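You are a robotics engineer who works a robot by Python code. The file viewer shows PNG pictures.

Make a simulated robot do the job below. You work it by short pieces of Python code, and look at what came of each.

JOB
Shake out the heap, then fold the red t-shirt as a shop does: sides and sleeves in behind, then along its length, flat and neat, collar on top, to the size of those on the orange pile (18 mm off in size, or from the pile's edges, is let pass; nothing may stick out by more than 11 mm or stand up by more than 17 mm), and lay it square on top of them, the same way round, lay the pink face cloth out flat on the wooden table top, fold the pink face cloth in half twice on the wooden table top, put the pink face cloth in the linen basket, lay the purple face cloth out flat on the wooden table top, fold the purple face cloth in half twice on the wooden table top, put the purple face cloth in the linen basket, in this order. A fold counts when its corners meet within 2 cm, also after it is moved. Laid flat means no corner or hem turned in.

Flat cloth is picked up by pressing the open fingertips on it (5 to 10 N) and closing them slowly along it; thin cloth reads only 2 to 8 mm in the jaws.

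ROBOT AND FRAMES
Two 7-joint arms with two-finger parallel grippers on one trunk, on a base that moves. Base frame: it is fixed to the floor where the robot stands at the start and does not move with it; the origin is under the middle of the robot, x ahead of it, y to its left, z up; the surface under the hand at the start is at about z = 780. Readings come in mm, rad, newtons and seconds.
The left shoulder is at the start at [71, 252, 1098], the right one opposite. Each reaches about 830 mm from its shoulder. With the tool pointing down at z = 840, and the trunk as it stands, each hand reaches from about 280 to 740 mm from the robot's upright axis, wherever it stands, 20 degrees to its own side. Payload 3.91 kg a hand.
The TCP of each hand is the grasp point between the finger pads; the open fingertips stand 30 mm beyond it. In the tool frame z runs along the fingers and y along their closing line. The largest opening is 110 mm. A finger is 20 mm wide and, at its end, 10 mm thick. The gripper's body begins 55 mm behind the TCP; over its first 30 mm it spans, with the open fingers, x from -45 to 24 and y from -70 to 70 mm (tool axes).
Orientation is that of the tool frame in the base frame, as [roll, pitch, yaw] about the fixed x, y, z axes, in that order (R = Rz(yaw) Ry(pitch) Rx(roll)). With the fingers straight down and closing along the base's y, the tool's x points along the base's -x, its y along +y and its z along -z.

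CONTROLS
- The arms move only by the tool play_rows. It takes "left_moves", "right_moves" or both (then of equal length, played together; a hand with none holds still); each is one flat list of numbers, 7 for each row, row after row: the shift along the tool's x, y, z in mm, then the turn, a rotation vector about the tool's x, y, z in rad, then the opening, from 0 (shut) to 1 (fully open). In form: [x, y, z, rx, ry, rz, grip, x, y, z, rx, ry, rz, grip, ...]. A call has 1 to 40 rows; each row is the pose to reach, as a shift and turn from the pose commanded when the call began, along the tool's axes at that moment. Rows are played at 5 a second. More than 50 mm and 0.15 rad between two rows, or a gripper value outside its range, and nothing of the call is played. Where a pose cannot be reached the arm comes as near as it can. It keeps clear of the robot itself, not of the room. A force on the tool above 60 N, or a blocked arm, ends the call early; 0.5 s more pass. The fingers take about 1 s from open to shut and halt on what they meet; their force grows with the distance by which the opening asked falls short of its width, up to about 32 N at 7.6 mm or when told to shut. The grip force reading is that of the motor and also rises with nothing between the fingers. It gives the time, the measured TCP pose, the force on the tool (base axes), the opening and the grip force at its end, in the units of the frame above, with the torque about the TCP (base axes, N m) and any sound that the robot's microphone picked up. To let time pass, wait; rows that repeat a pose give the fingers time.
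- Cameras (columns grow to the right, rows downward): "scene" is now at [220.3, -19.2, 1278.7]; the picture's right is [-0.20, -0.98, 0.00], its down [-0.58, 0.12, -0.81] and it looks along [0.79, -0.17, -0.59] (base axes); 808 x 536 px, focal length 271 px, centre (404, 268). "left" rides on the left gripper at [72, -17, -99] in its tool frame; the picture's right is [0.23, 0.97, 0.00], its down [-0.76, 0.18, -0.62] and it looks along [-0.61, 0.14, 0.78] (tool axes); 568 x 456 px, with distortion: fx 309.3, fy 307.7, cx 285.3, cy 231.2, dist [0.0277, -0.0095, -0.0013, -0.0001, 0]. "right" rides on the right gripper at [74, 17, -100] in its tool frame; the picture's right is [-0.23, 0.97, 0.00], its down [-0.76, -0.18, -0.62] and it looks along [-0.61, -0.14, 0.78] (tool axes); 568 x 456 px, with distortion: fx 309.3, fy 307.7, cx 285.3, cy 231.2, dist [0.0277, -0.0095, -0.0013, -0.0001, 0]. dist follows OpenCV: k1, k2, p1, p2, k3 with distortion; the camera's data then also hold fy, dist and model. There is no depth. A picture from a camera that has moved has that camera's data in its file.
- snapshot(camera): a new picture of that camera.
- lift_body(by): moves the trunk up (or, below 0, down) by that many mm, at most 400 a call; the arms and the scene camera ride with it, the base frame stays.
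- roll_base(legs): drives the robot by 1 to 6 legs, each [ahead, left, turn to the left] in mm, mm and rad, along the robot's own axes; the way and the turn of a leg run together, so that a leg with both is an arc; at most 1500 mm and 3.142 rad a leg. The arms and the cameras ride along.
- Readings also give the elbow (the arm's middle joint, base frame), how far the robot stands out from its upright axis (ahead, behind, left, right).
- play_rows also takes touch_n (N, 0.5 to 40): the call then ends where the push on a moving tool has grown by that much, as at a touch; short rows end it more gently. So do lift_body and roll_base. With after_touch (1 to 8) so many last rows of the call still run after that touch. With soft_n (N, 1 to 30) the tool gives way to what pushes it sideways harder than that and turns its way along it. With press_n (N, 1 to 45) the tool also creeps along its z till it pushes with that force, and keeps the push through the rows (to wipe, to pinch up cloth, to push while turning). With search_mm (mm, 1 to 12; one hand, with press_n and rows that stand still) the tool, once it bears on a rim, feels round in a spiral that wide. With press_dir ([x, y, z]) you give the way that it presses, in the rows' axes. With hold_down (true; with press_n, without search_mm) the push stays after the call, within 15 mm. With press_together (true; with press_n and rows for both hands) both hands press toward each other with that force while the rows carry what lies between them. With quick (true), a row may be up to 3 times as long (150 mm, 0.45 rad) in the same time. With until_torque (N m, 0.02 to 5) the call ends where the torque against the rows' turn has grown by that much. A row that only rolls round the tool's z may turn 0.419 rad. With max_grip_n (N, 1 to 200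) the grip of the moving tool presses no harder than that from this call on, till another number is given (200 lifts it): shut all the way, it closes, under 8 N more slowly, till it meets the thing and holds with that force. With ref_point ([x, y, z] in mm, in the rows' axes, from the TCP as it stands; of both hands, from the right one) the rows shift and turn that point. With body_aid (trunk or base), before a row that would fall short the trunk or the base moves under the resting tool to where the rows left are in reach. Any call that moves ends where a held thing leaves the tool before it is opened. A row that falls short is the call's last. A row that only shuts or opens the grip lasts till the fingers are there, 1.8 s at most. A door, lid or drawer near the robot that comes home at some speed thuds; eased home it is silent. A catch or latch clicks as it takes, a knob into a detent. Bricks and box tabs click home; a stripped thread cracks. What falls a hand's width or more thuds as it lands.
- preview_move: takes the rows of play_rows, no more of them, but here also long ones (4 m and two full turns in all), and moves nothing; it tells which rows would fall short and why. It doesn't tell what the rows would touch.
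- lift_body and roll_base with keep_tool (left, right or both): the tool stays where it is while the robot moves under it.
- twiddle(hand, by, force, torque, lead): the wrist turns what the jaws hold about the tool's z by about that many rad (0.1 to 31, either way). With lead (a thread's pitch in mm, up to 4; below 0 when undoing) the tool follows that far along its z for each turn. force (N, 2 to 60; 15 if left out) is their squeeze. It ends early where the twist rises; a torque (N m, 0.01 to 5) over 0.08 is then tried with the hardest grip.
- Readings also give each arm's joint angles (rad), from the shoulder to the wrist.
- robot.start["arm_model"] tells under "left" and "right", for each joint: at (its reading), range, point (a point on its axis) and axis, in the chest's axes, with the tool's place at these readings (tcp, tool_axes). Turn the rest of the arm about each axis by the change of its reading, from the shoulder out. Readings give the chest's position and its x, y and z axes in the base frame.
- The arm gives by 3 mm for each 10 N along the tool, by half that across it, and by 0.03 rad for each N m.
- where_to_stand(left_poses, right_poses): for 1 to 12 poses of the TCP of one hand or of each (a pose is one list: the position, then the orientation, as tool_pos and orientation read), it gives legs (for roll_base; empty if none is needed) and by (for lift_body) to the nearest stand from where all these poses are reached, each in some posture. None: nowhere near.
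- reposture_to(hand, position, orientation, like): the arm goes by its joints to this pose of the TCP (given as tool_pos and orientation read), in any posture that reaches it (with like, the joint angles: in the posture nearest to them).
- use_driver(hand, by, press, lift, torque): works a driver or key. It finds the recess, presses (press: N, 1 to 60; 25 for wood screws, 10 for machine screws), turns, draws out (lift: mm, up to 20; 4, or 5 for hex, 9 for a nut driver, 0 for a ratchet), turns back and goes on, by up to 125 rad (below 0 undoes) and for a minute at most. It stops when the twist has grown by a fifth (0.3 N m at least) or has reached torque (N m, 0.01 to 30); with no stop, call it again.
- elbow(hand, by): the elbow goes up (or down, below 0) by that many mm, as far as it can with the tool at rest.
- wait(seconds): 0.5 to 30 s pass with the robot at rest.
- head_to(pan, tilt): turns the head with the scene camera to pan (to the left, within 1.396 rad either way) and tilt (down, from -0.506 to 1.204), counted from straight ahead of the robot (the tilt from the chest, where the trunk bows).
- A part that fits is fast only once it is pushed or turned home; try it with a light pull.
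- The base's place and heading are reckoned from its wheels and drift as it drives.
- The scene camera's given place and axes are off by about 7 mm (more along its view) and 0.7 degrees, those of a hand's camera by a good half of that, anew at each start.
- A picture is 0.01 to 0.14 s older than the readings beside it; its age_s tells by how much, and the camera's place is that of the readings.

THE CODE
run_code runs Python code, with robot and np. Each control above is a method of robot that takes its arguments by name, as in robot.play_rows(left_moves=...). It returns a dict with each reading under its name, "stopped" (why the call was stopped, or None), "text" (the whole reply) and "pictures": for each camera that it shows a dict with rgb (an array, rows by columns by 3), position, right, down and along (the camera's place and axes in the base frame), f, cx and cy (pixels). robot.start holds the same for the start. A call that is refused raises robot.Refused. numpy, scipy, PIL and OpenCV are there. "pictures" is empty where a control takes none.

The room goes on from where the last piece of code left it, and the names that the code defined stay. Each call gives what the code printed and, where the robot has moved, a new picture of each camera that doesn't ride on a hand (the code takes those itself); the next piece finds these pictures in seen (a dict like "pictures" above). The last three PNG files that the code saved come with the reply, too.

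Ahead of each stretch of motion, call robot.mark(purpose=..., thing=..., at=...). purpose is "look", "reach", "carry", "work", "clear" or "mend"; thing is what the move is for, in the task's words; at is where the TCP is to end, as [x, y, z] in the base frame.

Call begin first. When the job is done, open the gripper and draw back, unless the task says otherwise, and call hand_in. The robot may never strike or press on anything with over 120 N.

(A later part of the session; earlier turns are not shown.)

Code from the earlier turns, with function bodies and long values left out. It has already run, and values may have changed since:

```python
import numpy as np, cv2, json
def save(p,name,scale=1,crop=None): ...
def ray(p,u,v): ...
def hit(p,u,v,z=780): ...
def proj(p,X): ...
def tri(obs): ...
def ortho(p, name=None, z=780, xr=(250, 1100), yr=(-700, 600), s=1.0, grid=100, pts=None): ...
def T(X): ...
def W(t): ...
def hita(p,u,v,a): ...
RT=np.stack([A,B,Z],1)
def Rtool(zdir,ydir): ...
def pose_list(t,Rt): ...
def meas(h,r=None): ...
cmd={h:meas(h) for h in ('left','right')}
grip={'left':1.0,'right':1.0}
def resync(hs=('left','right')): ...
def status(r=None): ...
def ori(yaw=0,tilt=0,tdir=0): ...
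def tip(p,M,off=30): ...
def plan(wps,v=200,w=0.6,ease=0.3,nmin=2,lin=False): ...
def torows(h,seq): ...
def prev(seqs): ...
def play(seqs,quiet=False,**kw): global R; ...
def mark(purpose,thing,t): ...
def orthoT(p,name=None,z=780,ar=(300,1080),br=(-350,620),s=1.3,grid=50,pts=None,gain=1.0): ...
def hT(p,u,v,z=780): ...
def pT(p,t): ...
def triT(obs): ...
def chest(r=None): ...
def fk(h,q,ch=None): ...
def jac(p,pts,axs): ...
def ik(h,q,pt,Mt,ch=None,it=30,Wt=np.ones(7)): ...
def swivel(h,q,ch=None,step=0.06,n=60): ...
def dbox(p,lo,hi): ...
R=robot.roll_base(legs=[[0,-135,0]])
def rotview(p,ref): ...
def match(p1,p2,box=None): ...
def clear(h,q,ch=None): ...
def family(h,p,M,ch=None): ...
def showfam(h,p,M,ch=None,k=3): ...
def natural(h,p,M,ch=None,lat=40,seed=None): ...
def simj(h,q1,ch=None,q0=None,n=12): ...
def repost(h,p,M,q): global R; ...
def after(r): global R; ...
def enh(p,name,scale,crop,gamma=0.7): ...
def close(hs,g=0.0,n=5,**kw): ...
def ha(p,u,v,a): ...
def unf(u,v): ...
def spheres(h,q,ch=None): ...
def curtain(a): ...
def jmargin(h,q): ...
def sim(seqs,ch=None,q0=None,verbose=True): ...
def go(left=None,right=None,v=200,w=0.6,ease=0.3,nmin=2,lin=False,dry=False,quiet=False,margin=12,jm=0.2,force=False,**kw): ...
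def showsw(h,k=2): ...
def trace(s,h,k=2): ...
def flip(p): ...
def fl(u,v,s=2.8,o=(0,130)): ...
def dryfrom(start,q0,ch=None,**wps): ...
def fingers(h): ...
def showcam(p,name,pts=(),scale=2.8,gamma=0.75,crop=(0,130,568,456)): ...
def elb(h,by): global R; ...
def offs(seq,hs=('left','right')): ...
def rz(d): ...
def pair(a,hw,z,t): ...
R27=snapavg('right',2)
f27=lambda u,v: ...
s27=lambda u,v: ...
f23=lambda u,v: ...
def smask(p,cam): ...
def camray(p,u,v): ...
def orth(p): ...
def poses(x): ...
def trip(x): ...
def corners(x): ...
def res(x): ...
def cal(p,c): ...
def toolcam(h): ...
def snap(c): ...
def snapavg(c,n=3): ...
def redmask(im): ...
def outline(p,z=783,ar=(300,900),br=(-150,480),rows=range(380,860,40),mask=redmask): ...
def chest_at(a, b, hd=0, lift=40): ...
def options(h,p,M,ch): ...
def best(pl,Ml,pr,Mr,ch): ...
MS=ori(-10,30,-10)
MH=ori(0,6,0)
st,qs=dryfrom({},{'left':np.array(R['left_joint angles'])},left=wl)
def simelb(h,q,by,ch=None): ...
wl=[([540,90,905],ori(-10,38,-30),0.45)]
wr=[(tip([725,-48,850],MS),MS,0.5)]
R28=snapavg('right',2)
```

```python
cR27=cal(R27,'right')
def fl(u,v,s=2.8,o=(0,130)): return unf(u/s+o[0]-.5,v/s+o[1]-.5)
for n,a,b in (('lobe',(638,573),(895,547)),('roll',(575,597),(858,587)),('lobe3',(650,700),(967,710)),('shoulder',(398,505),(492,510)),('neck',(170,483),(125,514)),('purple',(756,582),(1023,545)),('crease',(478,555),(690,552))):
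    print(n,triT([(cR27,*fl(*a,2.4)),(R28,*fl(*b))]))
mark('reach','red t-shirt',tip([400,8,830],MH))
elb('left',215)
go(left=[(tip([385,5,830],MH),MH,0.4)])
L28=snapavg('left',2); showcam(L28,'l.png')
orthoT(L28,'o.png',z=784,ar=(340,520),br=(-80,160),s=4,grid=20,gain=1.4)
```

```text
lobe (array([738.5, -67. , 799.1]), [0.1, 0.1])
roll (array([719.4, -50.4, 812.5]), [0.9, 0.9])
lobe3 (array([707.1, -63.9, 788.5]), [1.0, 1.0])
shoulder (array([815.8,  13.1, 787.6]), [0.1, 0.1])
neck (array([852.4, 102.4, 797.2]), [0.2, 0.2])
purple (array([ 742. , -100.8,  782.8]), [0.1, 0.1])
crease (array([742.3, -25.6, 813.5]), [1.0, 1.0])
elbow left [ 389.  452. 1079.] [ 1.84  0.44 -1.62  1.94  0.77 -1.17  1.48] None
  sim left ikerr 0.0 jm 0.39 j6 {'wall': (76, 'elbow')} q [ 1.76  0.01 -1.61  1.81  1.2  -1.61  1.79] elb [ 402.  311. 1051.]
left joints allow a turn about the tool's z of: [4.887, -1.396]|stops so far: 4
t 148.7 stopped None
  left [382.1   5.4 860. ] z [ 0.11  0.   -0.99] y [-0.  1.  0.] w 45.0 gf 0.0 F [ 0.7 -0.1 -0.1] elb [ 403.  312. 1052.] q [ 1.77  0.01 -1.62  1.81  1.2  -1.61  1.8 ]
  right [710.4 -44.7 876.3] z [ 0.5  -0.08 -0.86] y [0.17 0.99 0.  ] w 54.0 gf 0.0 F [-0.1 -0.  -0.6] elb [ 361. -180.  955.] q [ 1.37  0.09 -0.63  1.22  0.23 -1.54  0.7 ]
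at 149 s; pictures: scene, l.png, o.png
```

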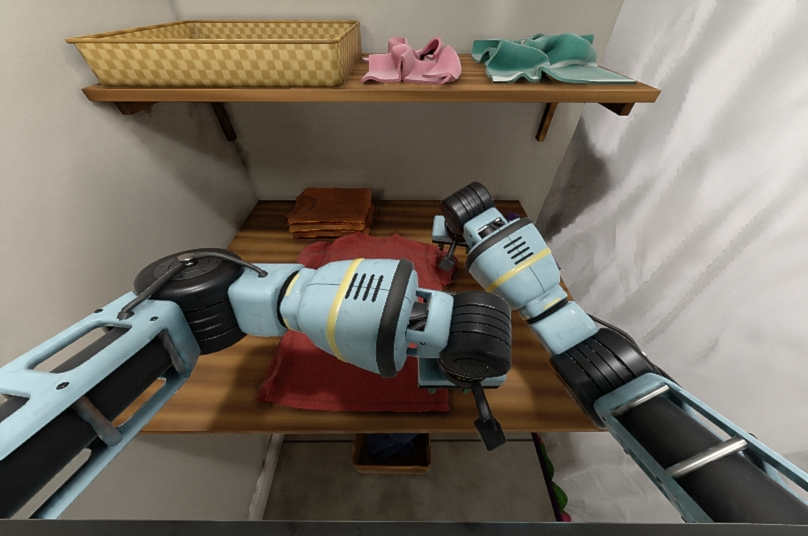

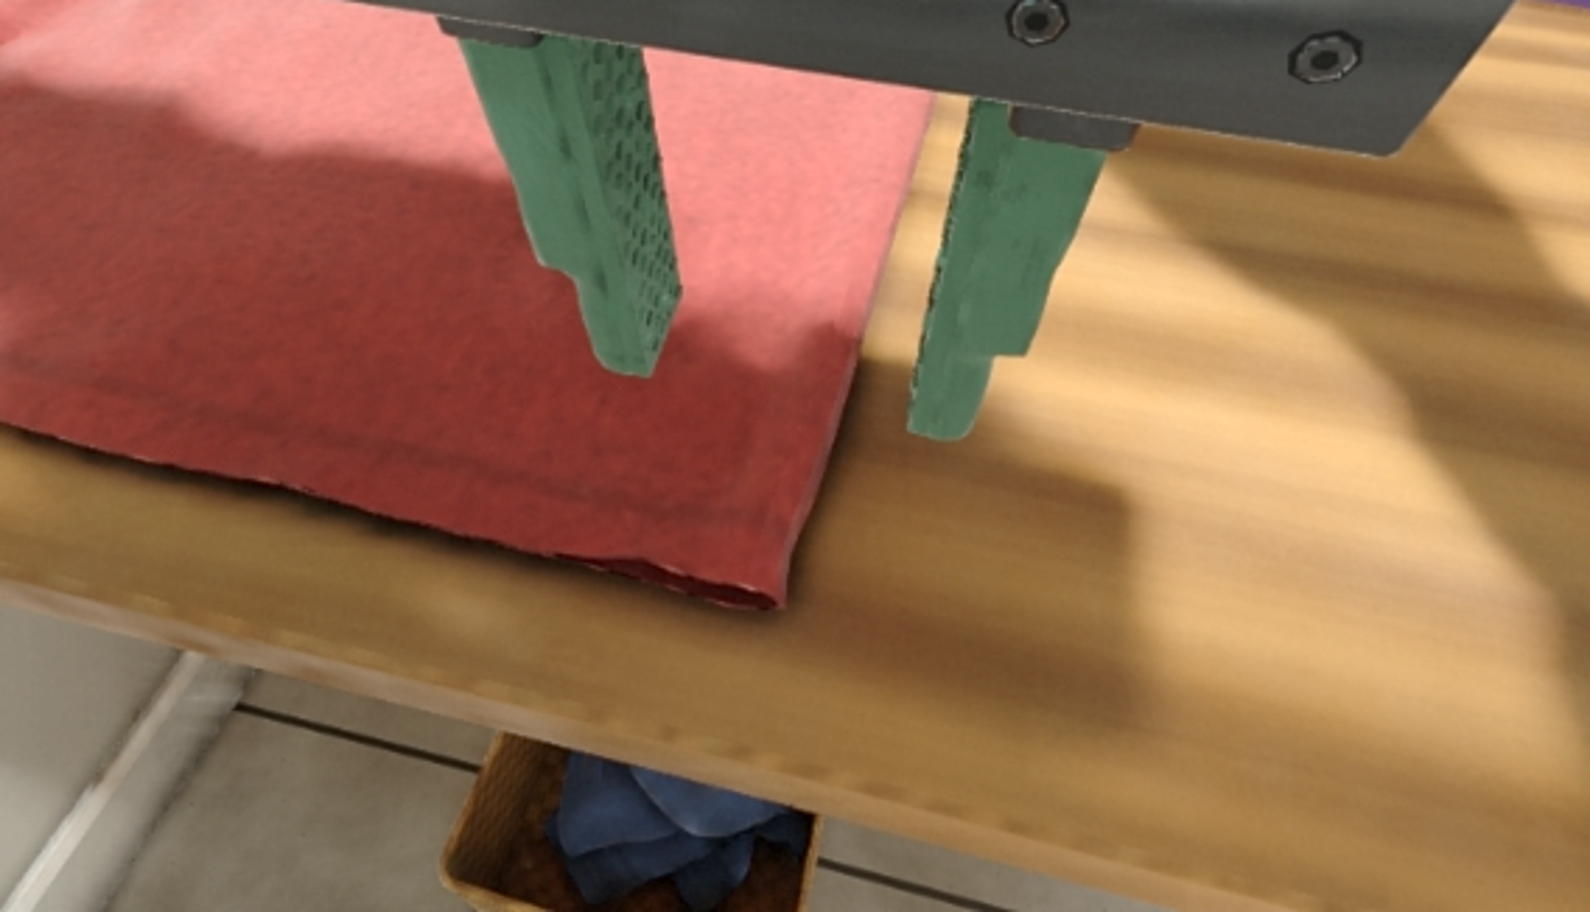

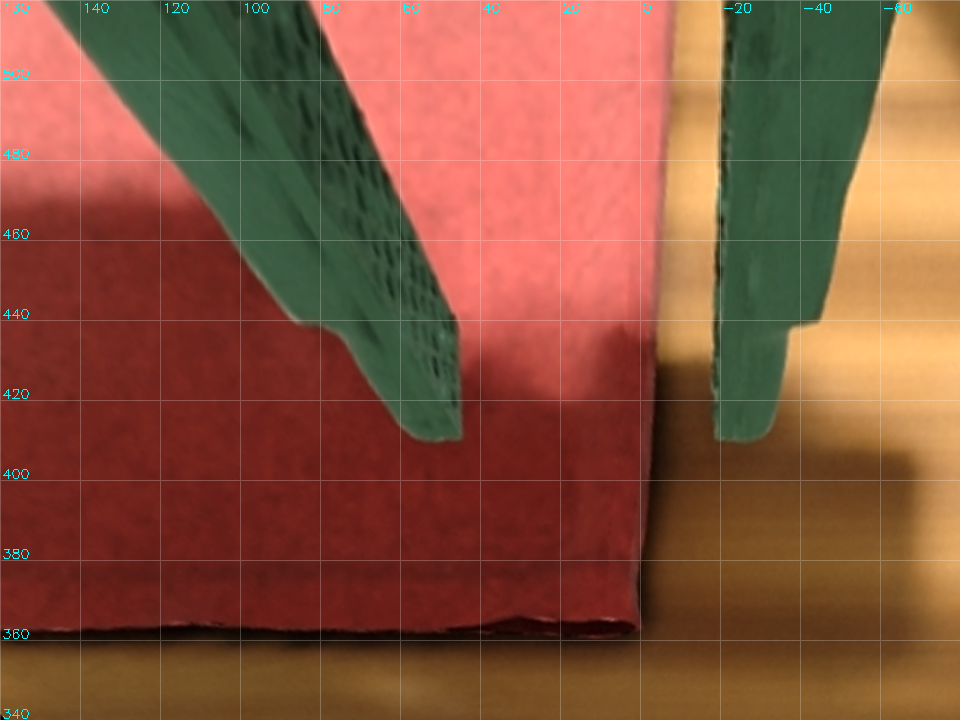

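```python
MS=ori(44,28,35)
wl=[(tip([381,5,800],MH),MH,0.31)]
wr=[(tip([748,-54,822],MS),MS,0.36)]
mark('reach','red t-shirt',wr[-1][0])
go(left=wl,right=wr,v=120)
R29=snapavg('right',2); showcam(R29,'r.png',[f+np.array([0,0,-30]) for f in fingers('right')])
```

```text
sim left ikerr 0.0 jm 0.4 j6 {} q [ 1.73  0.01 -1.67  1.79  1.15 -1.57  1.8 ] elb [ 398.  310. 1036.]
  sim right ikerr 0.1 jm 0.48 j6 {} q [ 1.46  0.2  -0.65  0.96  0.76 -1.28 -0.38] elb [ 374. -214.  981.]
  arm-arm 31
left joints allow a turn about the tool's z of: [4.887, -1.571]|right joints allow a turn about the tool's z of: [3.665, -2.793]|stops so far: 4
t 151.2 stopped None
  left [378.3   5.3 829.4] z [ 0.1  -0.   -0.99] y [ 0.  1. -0.] w 35.0 gf 0.1 F [ 0.6 -0.2  0. ] elb [ 399.  311. 1038.] q [ 1.73  0.01 -1.67  1.78  1.15 -1.56  1.8 ]
  right [736.6 -61.6 848.1] z [ 0.39  0.27 -0.88] y [-0.68  0.73 -0.08] w 40.0 gf 0.1 F [ 0.5 -0.5 -0.1] elb [ 373. -213.  980.] q [ 1.45  0.19 -0.64  0.96  0.74 -1.28 -0.38]
at 151 s; pictures: scene, r.png
```

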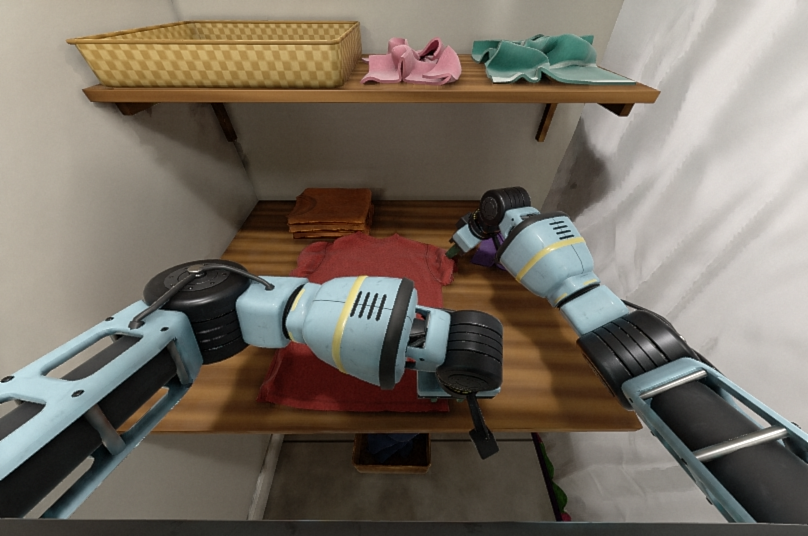

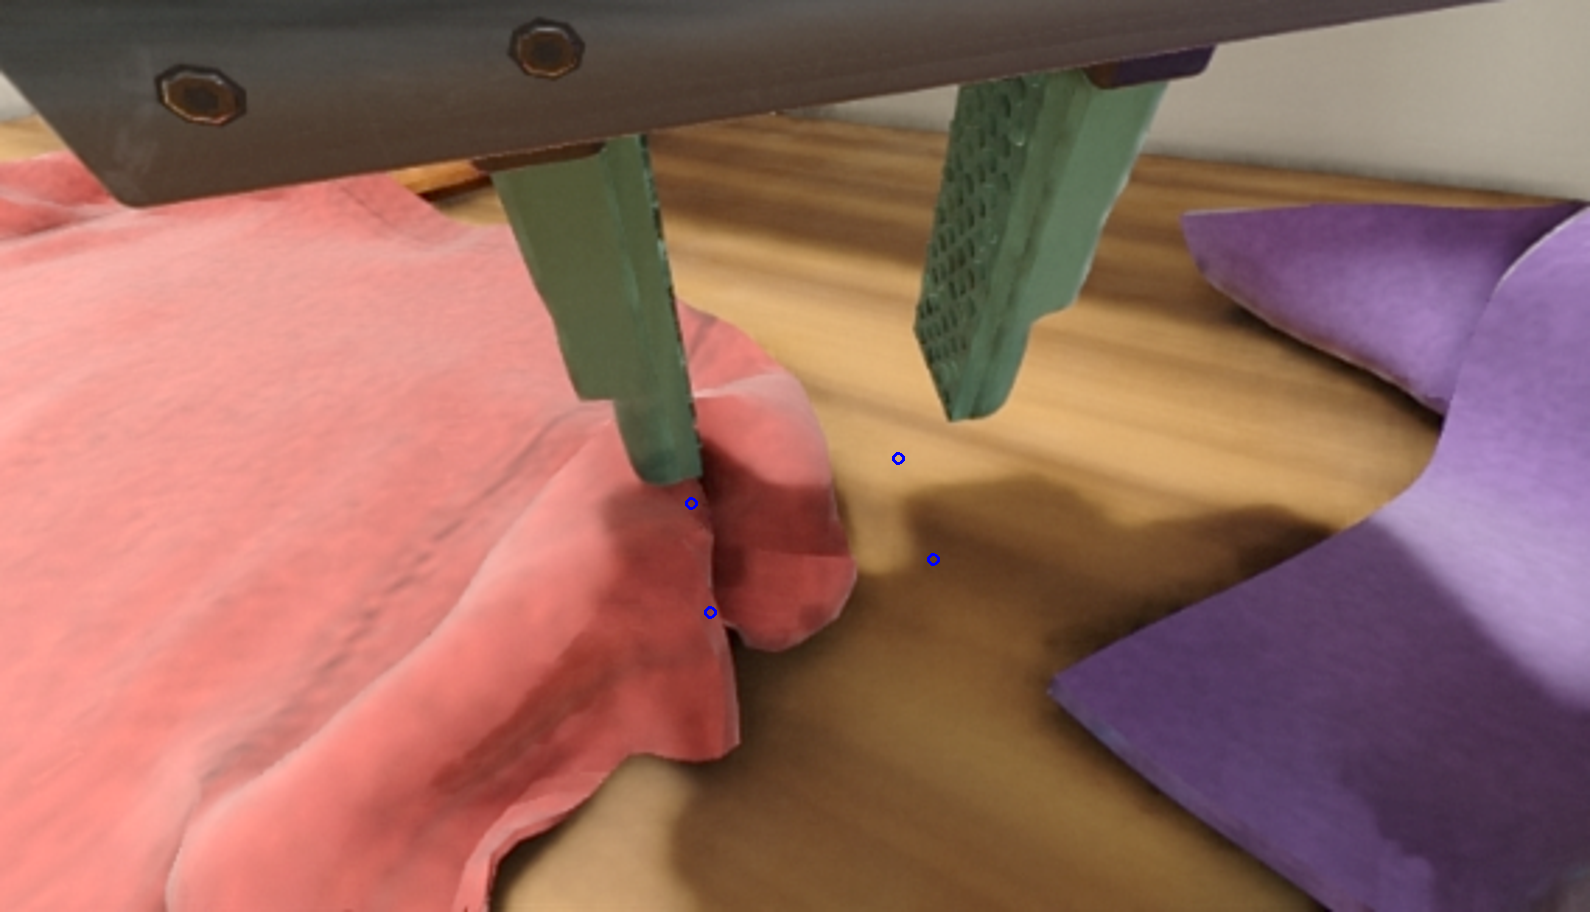

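```python
def tipof(h): return cmd[h][0]+cmd[h][1][:,2]*30
def touch(h,t,M,g=None,n=3.0):
    go(**{h:[(tip(t,M),M,g)]},v=25,ease=0.01,touch_n=n,quiet=True,margin=0); print(h,'touch at',tipof(h),'F',(RT.T@np.array(R[h+'_wrist_force'])).round(1),R['stopped'] is not None)
def pinch(sides,rows=4,frac=1.0,dz=0.0,**kw):
    """sides: hand -> +1/-1, the finger (tool y sign) that stays put"""
    seqs={}
    for h,sg in sides.items():
        p,M=cmd[h]; w0=grip[h]*110; y=M[:,1].copy(); y[2]=0; y/=np.linalg.norm(y); o=[]
        ws=list(np.linspace(w0,14,rows)[1:])+[0,0]
        for w_ in ws: o.append((p+sg*y*frac*(w0-max(w_,3))/2+np.array([0,0,dz]),M,w_/110))
        seqs[h]=o
    return play(seqs,**kw)
mark('reach','red t-shirt',tip([381,5,782],MH))
touch('left',[381,5,772],MH)
touch('right',[753,-59,772],MS)
R30=snap('right'); showcam(R30,'r.png',scale=2); L30=snap('left'); showcam(L30,'l.png',scale=2)
```

```text
left joints allow a turn about the tool's z of: [4.887, -1.571]|stops so far: 4|stopped in row 6 (left hand): the force on the tool changed by as much as was asked; the commanded pose now lies on the row's line, as far along as the tool got
left touch at [380.81   5.18 782.86] F [ 0.9 -0.   1.3] True
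right joints allow a turn about the tool's z of: [3.84, -2.618]|stops so far: 4|stopped in row 8 (right hand): the force on the tool changed by as much as was asked; the commanded pose now lies on the row's line, as far along as the tool got
right touch at [750.52 -55.9  796.51] F [ 0.4 -0.1  1.8] True
at 155 s; pictures: scene, r.png, l.png
```

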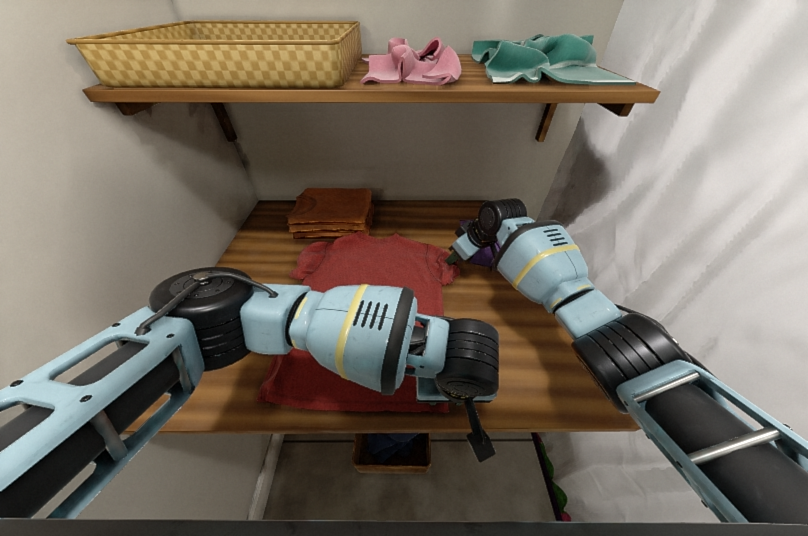

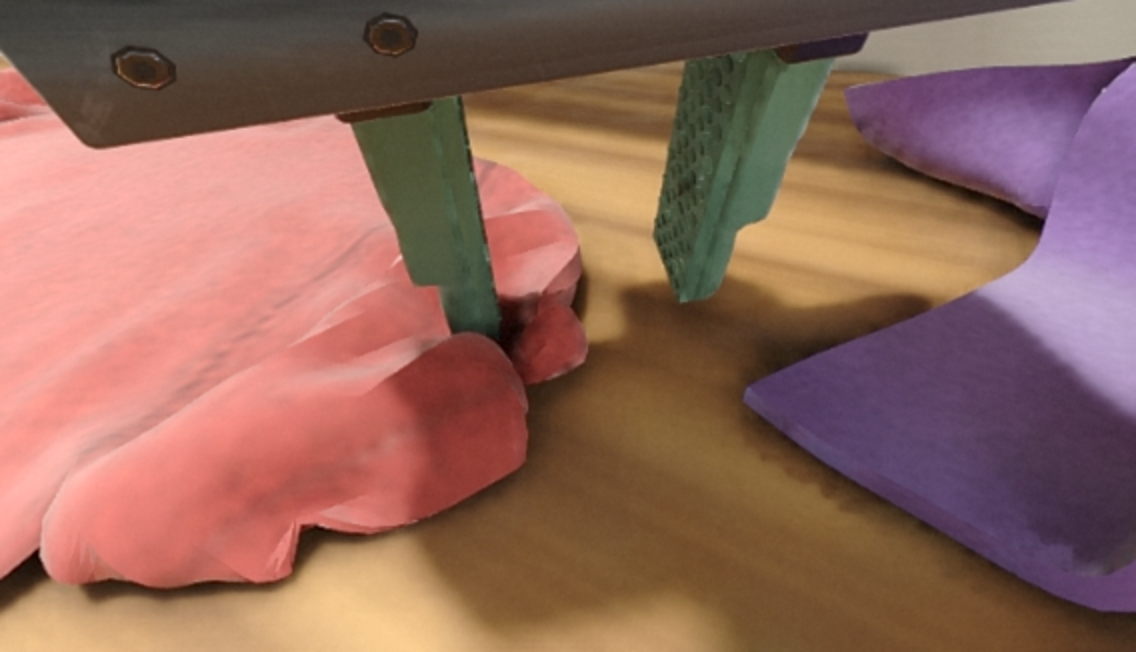

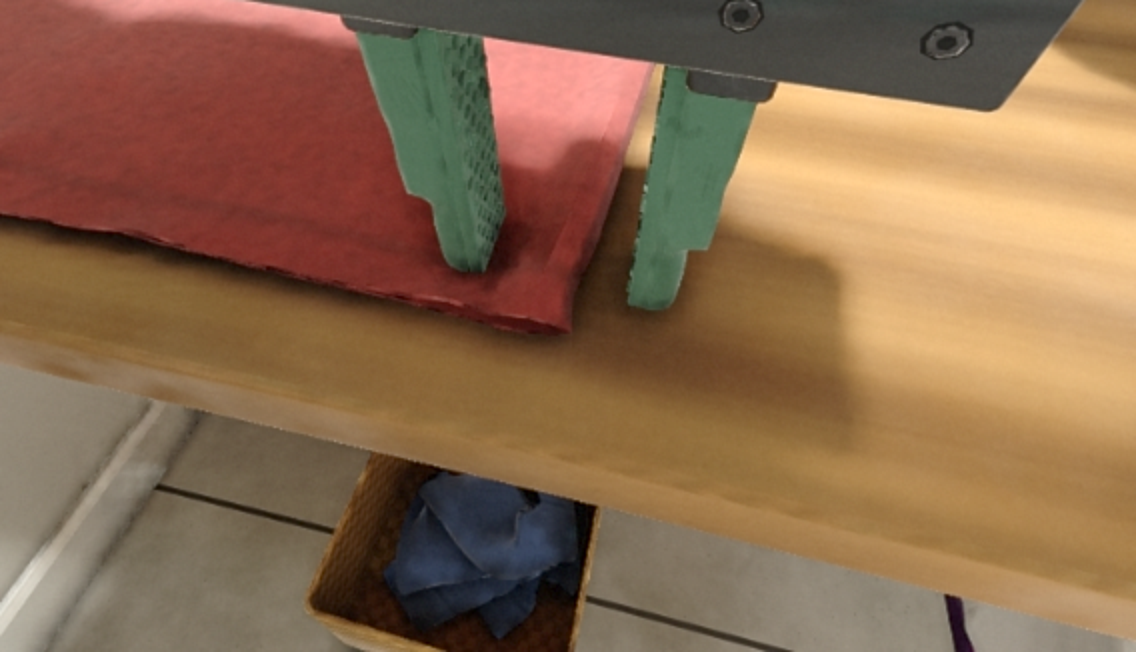

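```python
mark('work','red t-shirt',cmd['left'][0])
pinch({'left':1,'right':1},dz=-1.2)
tl0,tr0=tipof('left'),tipof('right'); print(tl0,tr0)
MS2=ori(25,28,25)
go(left=[(tip(tl0+[0,10,30],MH),MH)],right=[(tip(tr0+[0,-2,45],MS2),MS2)],v=80,quiet=True); status()
R31=snap('right'); showcam(R31,'r.png',scale=2); L31=snap('left'); showcam(L31,'l.png',scale=2); S31=snap('scene'); save(S31,'s.png',5,(330,190,560,330))
```

```text
left joints allow a turn about the tool's z of: [4.887, -1.571]|right joints allow a turn about the tool's z of: [3.84, -2.793]|stops so far: 4
t 156.2 stopped None
  left [378.1  19.8 812.5] z [ 0.1  -0.   -0.99] y [ 0.  1. -0.] w 2.5 gf 7.0 F [ 0.6 -1.2  2.5] elb [ 396.  325. 1028.] q [ 1.7   0.05 -1.7   1.81  1.11 -1.54  1.79]
  right [726.4 -50.7 821.5] z [ 0.39  0.27 -0.88] y [-0.68  0.73 -0.07] w 2.5 gf 31.9 F [ 0.4 -0.7  1.7] elb [ 365. -209.  965.] q [ 1.4   0.18 -0.65  0.98  0.72 -1.24 -0.36]
[380.81  20.73 781.66] [738.05 -42.51 795.31]
left joints allow a turn about the tool's z of: [4.887, -1.396]|right joints allow a turn about the tool's z of: [3.142, -3.316]|stops so far: 4
t 157.7 stopped None
  left [378.2  30.8 841.6] z [ 0.1   0.   -0.99] y [-0.  1.  0.] w 2.5 gf 7.4 F [ 0.5 -0.2 -0.6] elb [ 400.  336. 1042.] q [ 1.74  0.09 -1.65  1.88  1.16 -1.59  1.8 ]
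  right [725.3 -50.6 866.2] z [ 0.43  0.2  -0.88] y [-0.42  0.91 -0.  ] w 2.5 gf 32.0 F [-0.1  0.1 -0.6] elb [ 367. -207.  968.] q [ 1.41  0.17 -0.6   1.11  0.59 -1.38  0.03]
at 158 s; pictures: scene, r.png, l.png, s.png
```

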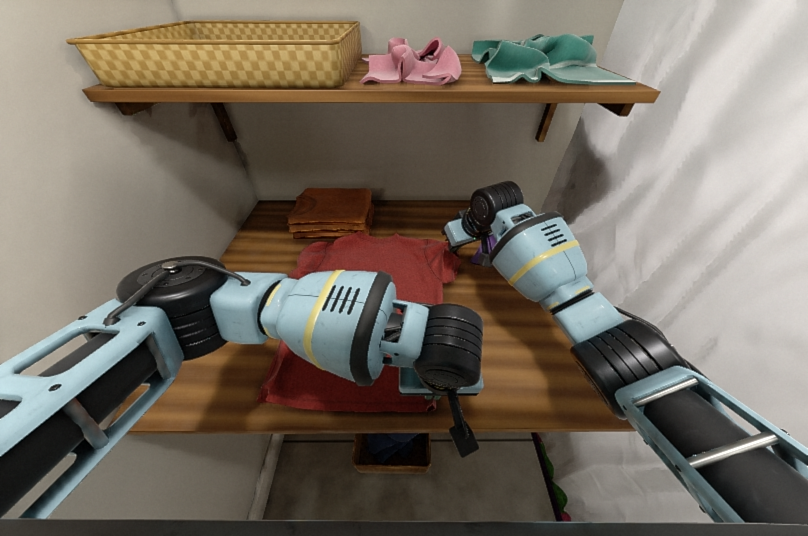

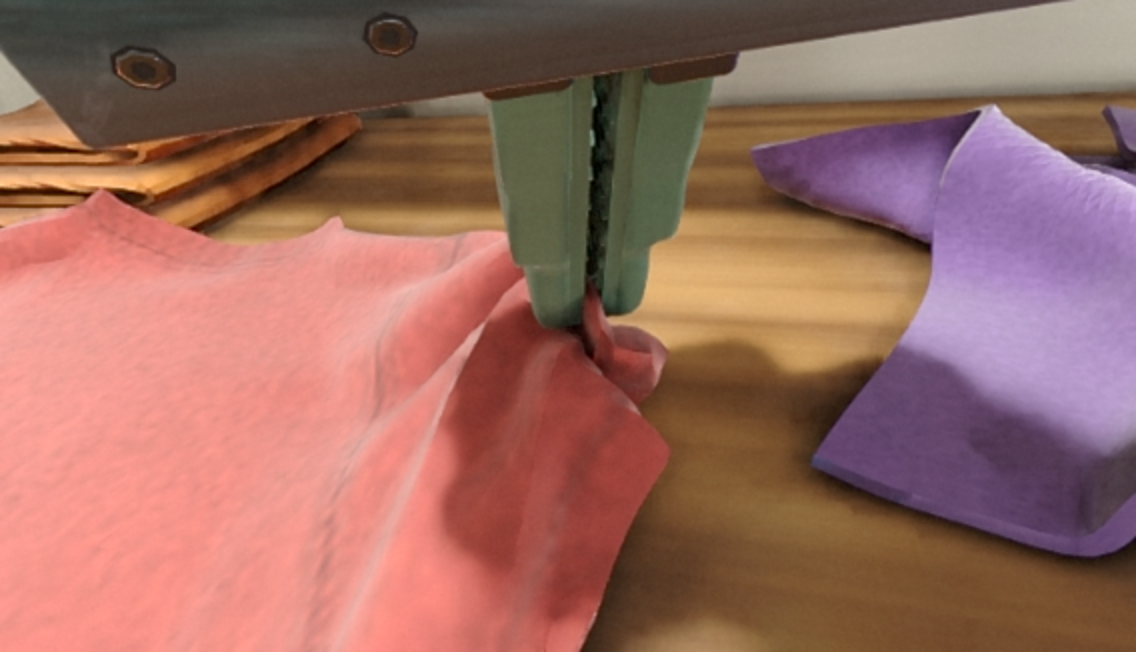

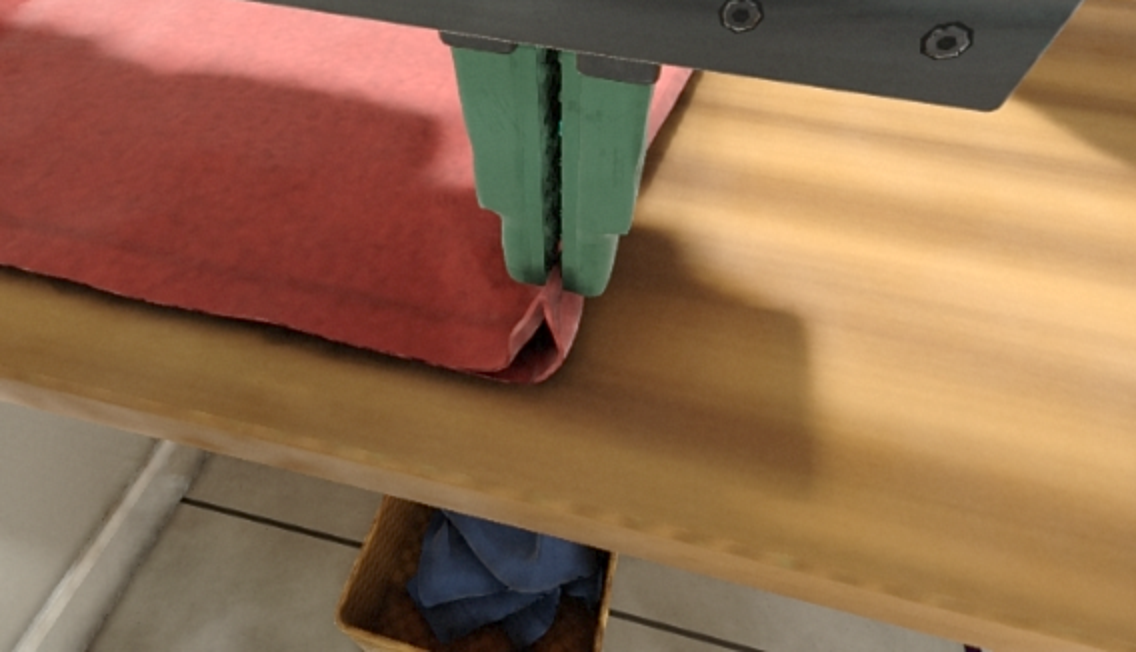

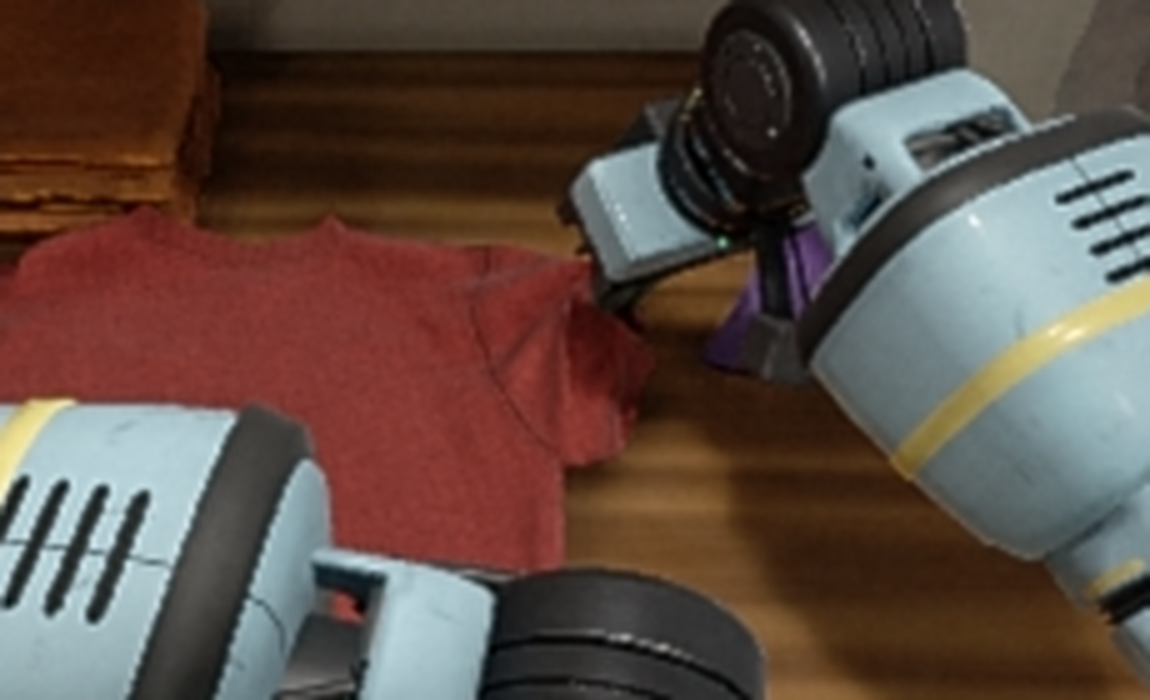

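```python
def wp(t,M,g=None): return (tip(t,M),M,g)
wl=[wp([381,50,828],MH),wp([381,80,832],MH),wp([381,110,815],MH),wp([381,130,796],MH)]
wr=[wp([742,10,882],ori(10,30,20)),wp([746,80,885],ori(-8,30,20)),wp([748,145,845],ori(-25,30,20)),wp([748,180,808],ori(-35,30,20))]
mark('work','red t-shirt',wr[-1][0])
go(left=wl,right=wr,v=110)
R32=snap('right'); showcam(R32,'r.png',scale=2); L32=snap('left'); orthoT(L32,'l.png',z=786,ar=(340,600),br=(20,260),s=3,grid=20,gain=1.3); S32=snapavg('scene',2); orthoT(S32,'o.png',z=786,ar=(330,900),br=(-100,420),s=1.7,gain=1.3)
```

```text
sim left ikerr 0.2 jm 0.39 j6 {} q [ 1.72  0.39 -1.69  2.11  1.1  -1.54  1.75] elb [ 384.  436. 1040.]
  sim right ikerr 14.0 jm -0.01 j4 {'shelf': (59, 'wrist')} q [ 1.81 -0.4  -1.8   0.19  1.5  -0.84  1.3 ] elb [ 369.  -10. 1068.]
  arm-arm 18
  sim left ikerr 0.2 jm 0.39 j6 {} q [ 1.72  0.39 -1.69  2.11  1.1  -1.54  1.75] elb [ 384.  436. 1040.]
  sim right ikerr 14.0 jm -0.01 j4 {'shelf': (59, 'wrist')} q [ 1.81 -0.4  -1.8   0.19  1.5  -0.84  1.3 ] elb [ 369.  -10. 1068.]
  arm-arm 18
Traceback (most recent call last):
  File "code74", line 6, in <module>
    go(left=wl,right=wr,v=110)
    ~~^^^^^^^^^^^^^^^^^^^^^^^^
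  File "code30", line 35, in go
    if jw<jm: sim(s); raise RuntimeError('joint margin %.2f'%jw)
                      ^^^^^^^^^^^^^^^^^^^^^^^^^^^^^^^^^^^^^^^^^^
RuntimeError: joint margin -0.01
at 158 s; pictures: scene
```

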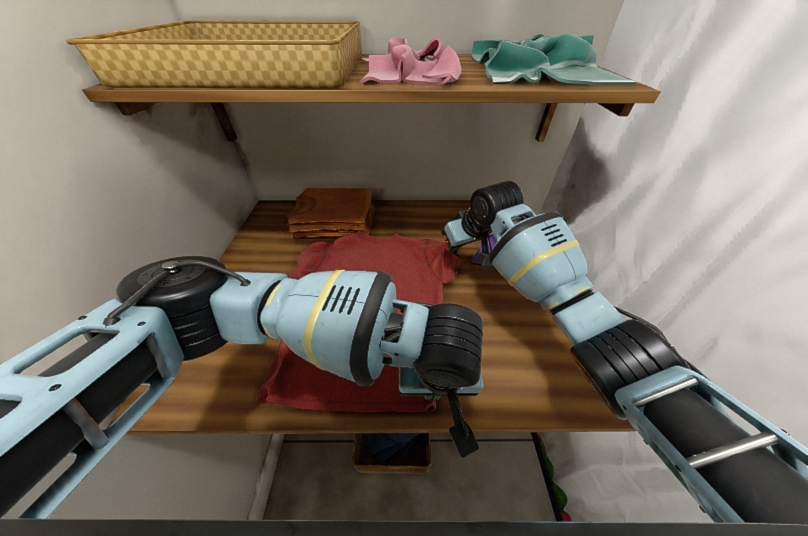

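```python
def basesim(da,db,dz=0):
    cp,cM=chest(); ch=(cp+np.array([da,db,dz]),cM); q={}
    for h in ('left','right'):
        qq=np.array(R[h+'_joint angles'])
        for s_ in (0.33,0.66,1): qq,e=ik(h,qq,cmd[h][0],cmd[h][1],(cp+s_*np.array([da,db,dz]),cM))
        q[h]=qq
    return ch,q
wl=[wp([381,50,828],MH),wp([381,80,832],ori(0,8,-30)),wp([381,110,815],ori(0,10,-45)),wp([381,130,796],ori(0,10,-45))]
wr=[wp([742,10,882],ori(10,32,25)),wp([746,80,885],ori(-8,36,28)),wp([748,145,845],ori(-25,40,30)),wp([748,185,805],ori(-30,42,32))]
for d in ((0,0),(20,20),(22,45),(22,65)):
    ch,q=basesim(*d); print(d,[fk(h,q[h],ch)[2][3].round() for h in q]); dryfrom({},q,ch,left=wl,right=wr)
```

```text
(0, 0) [array([ 400.,  336., 1042.]), array([ 367., -206.,  969.])]
  sim left ikerr 0.1 jm 0.4 j6 {'wall': (56, 'elbow')} q [ 1.69  0.48 -1.67  2.18  1.03 -1.44  1.73] elb [ 371.  464. 1033.]
  sim right ikerr 0.1 jm 0.07 j2 {'shelf': (68, 'wrist'), 'table': (56, 'body')} q [ 1.44 -0.33 -0.47  0.59  0.24 -0.86  1.06] elb [356. -45. 990.]
  arm-arm 48
--
(20, 20) [array([ 418.,  333., 1038.]), array([ 373., -210.,  953.])]
  sim left ikerr 0.1 jm 0.38 j6 {'wall': (58, 'elbow')} q [ 1.68  0.41 -1.68  2.19  1.01 -1.47  1.81] elb [ 398.  462. 1028.]
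  sim right ikerr 0.1 jm 0.14 j2 {'shelf': (68, 'wrist'), 'table': (56, 'body')} q [ 1.3  -0.26 -0.48  0.89  0.21 -1.    1.07] elb [357. -48. 947.]
  arm-arm 37
--
(22, 45) [array([ 417.,  333., 1037.]), array([ 369., -201.,  952.])]
  sim left ikerr 0.1 jm 0.35 j2 {'wall': (60, 'elbow')} q [ 1.68  0.32 -1.68  2.14  1.02 -1.48  1.84] elb [ 407.  461. 1025.]
  sim right ikerr 0.1 jm 0.19 j2 {'shelf': (68, 'wrist'), 'table': (56, 'body')} q [ 1.26 -0.21 -0.47  0.99  0.23 -1.05  1.04] elb [354. -40. 933.]
  arm-arm 28
--
(22, 65) [array([ 414.,  334., 1038.]), array([ 366., -192.,  952.])]
  sim left ikerr 0.1 jm 0.29 j2 {'wall': (60, 'elbow')} q [ 1.68  0.26 -1.68  2.09  1.02 -1.49  1.85] elb [ 411.  460. 1024.]
  sim right ikerr 0.1 jm 0.23 j2 {'shelf': (68, 'wrist'), 'table': (56, 'body')} q [ 1.23 -0.17 -0.45  1.04  0.25 -1.07  1.01] elb [351. -32. 926.]
  arm-arm 21
--
at 158 s; pictures: none, as the robot has not moved
```

```python
mark('work','red t-shirt',wr[-1][0])
after(robot.roll_base(legs=[[22,45,0]],keep_tool='both'))
elb('right',55)
go(left=wl,right=wr,v=110)
R32=snap('right'); showcam(R32,'r.png',scale=2); L32=snap('left'); orthoT(L32,'l.png',z=786,ar=(340,600),br=(20,260),s=3,grid=20,gain=1.3); S32=snapavg('scene',2); orthoT(S32,'o.png',z=786,ar=(330,900),br=(-100,420),s=1.7,gain=1.3)
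```

```text
t 159.8 stopped None
  left [378.   30.4 841.4] z [ 0.1   0.   -0.99] y [-0.  1.  0.] w 2.5 gf 7.6 F [ 0.6 -0.3 -0.1] elb [ 417.  333. 1040.] q [ 1.73 -0.06 -1.66  1.79  1.16 -1.6   1.86]
  right [725.4 -51.1 866.3] z [ 0.43  0.2  -0.88] y [-0.42  0.91 -0.  ] w 2.5 gf 32.0 F [-0.  -0.2 -0.4] elb [ 369. -201.  951.] q [ 1.33  0.29 -0.56  1.27  0.63 -1.43  0.01]
base [ 39.92 127.04] 0.004 [710.0, 290.0, 310.0, 410.0] chest [  85.99  128.68 1149.8 ] [ 0.9   0.   -0.44] [-404.0, 110.0]
elbow right [ 382. -248. 1001.] [ 1.51  0.46 -0.98  1.27  0.92 -1.25  0.2 ] None
  sim left ikerr 0.2 jm 0.34 j2 {'wall': (60, 'elbow')} q [ 1.69  0.32 -1.69  2.14  1.02 -1.47  1.84] elb [ 407.  461. 1028.]
  sim right ikerr 0.1 jm 0.36 j2 {'shelf': (68, 'wrist'), 'table': (56, 'body')} q [ 1.39 -0.04 -0.87  0.99  0.51 -0.96  1.29] elb [382. -85. 958.]
  arm-arm 67
left joints allow a turn about the tool's z of: [5.236, -1.571]|right joints allow a turn about the tool's z of: [2.094, -4.887]|stops so far: 4
t 165.1 stopped None
  left [376.9 134.1 825. ] z [ 0.12 -0.12 -0.98] y [ 0.01  0.99 -0.12] w 2.5 gf 7.3 F [ 0.5 -0.3 -0.2] elb [ 406.  461. 1027.] q [ 1.68  0.32 -1.69  2.14  1.02 -1.48  1.84]
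  right [731.9 174.4 827. ] z [ 0.57  0.35 -0.74] y [0.3  0.75 0.59] w 2.5 gf 31.9 F [-0.6 -0.4  0. ] elb [381. -83. 957.] q [ 1.38 -0.05 -0.86  0.98  0.49 -0.96  1.27]
at 165 s; pictures: scene, r.png, l.png, o.png
```

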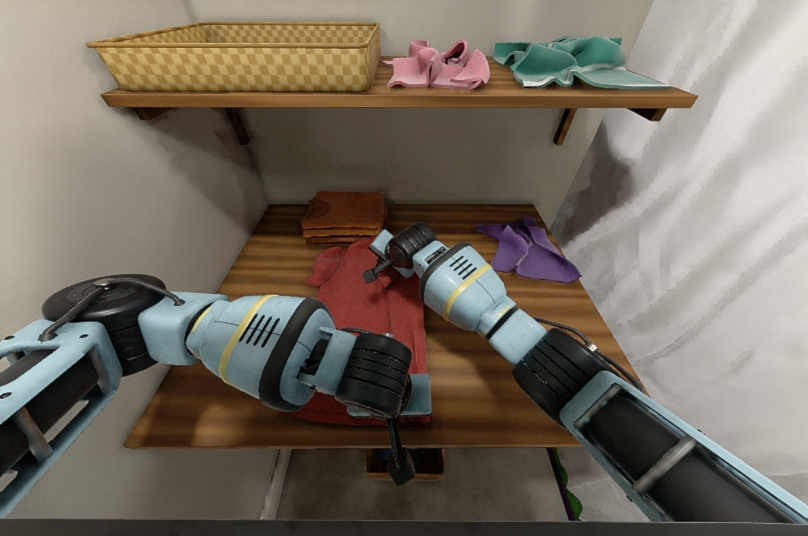

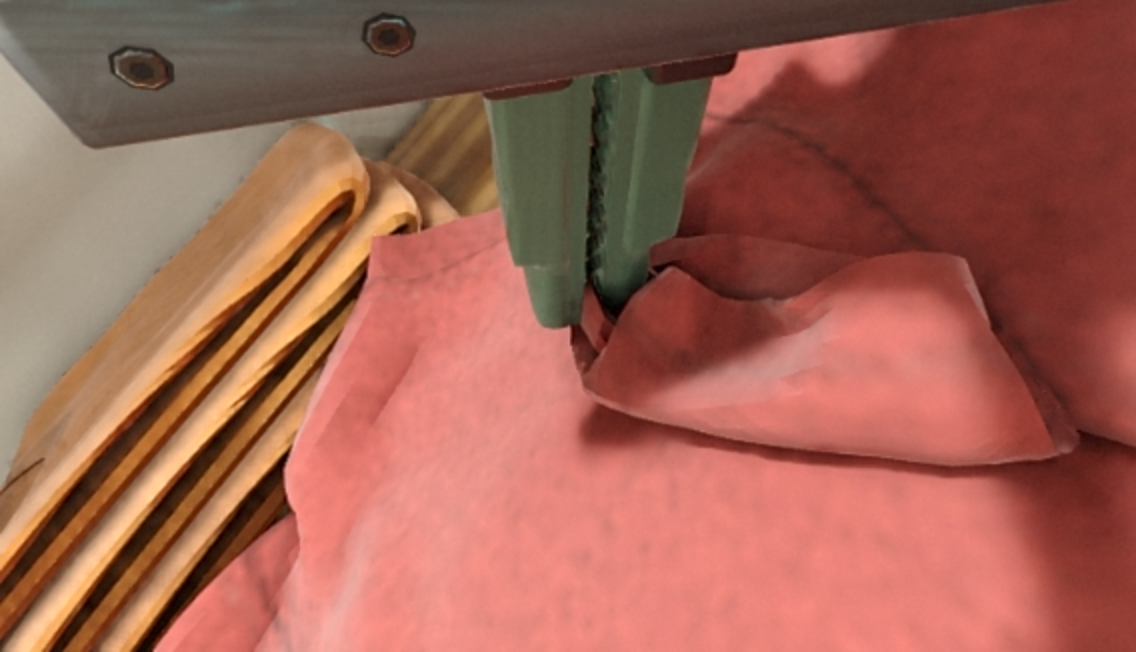

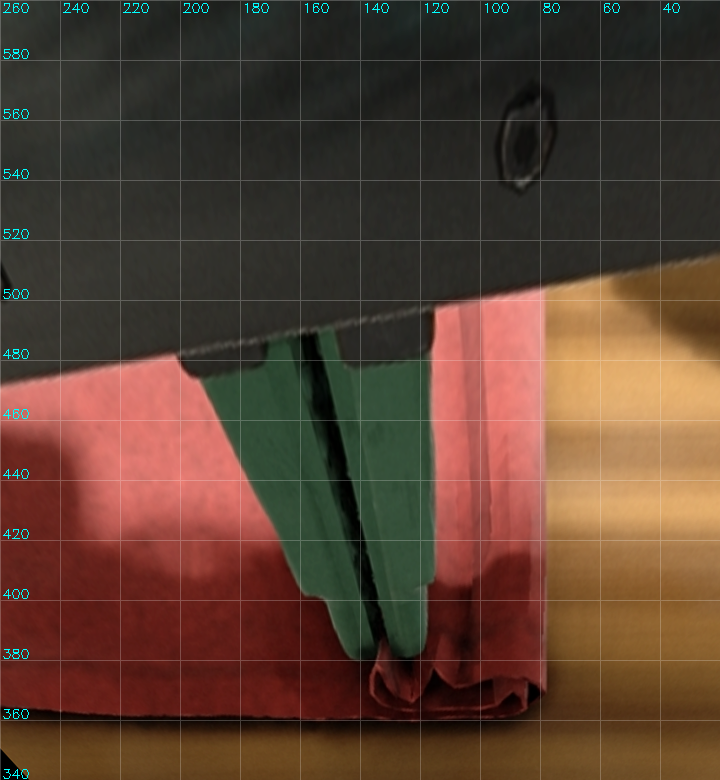

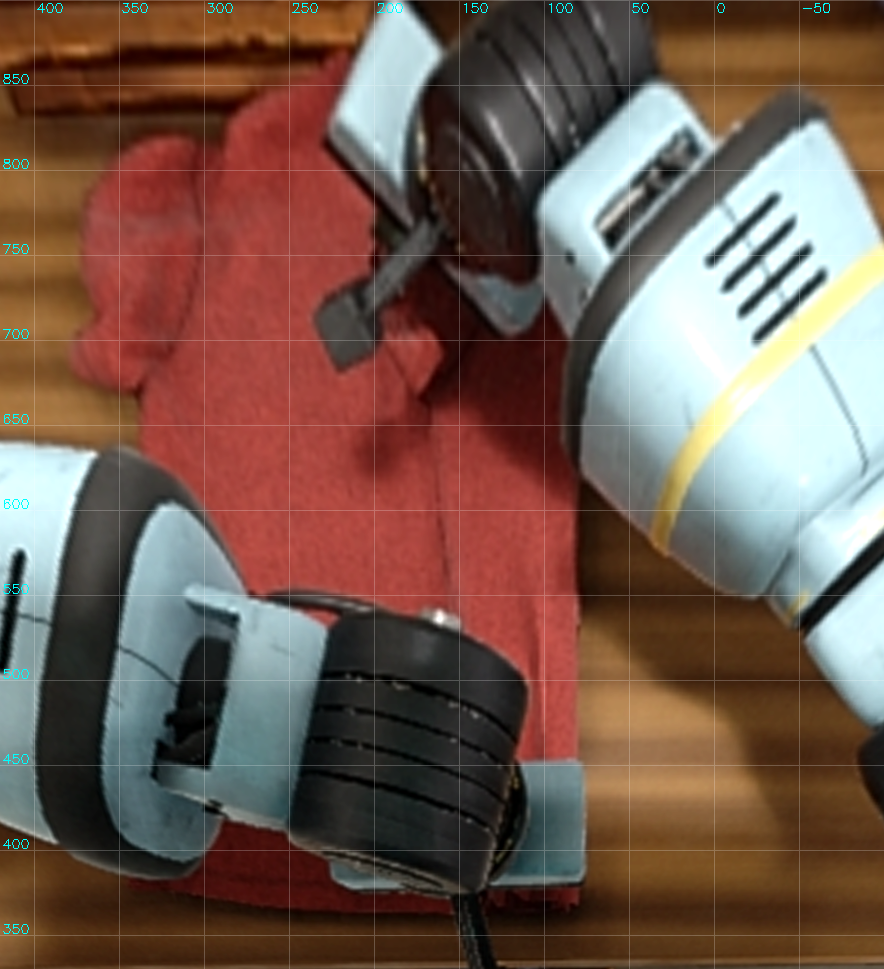

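```python
Mh=ori(0,10,-45)
wl=[wp([381,112,815],Mh),wp([381,90,828],Mh),wp([381,118,815],Mh),wp([381,140,794],Mh)]
wr=[wp([747,125,855],ori(-22,38,30)),wp([746,65,868],ori(-15,36,28)),wp([747,122,845],ori(-25,40,30)),wp([748,162,803],ori(-30,42,32))]
mark('work','red t-shirt',wr[-1][0])
go(left=wl,right=wr,v=90,quiet=True)
R33=snap('right'); showcam(R33,'r.png',scale=2); L33=snap('left'); orthoT(L33,'l.png',z=786,ar=(340,520),br=(40,220),s=4,grid=20,gain=1.4); S33=snapavg('scene',2); orthoT(S33,'o.png',z=786,ar=(330,900),br=(-100,420),s=1.7,gain=1.3)
```

```text
left joints allow a turn about the tool's z of: [5.411, -1.571]|right joints allow a turn about the tool's z of: [2.094, -5.061]|stops so far: 4
at 169 s; pictures: scene, r.png, l.png, o.png
```

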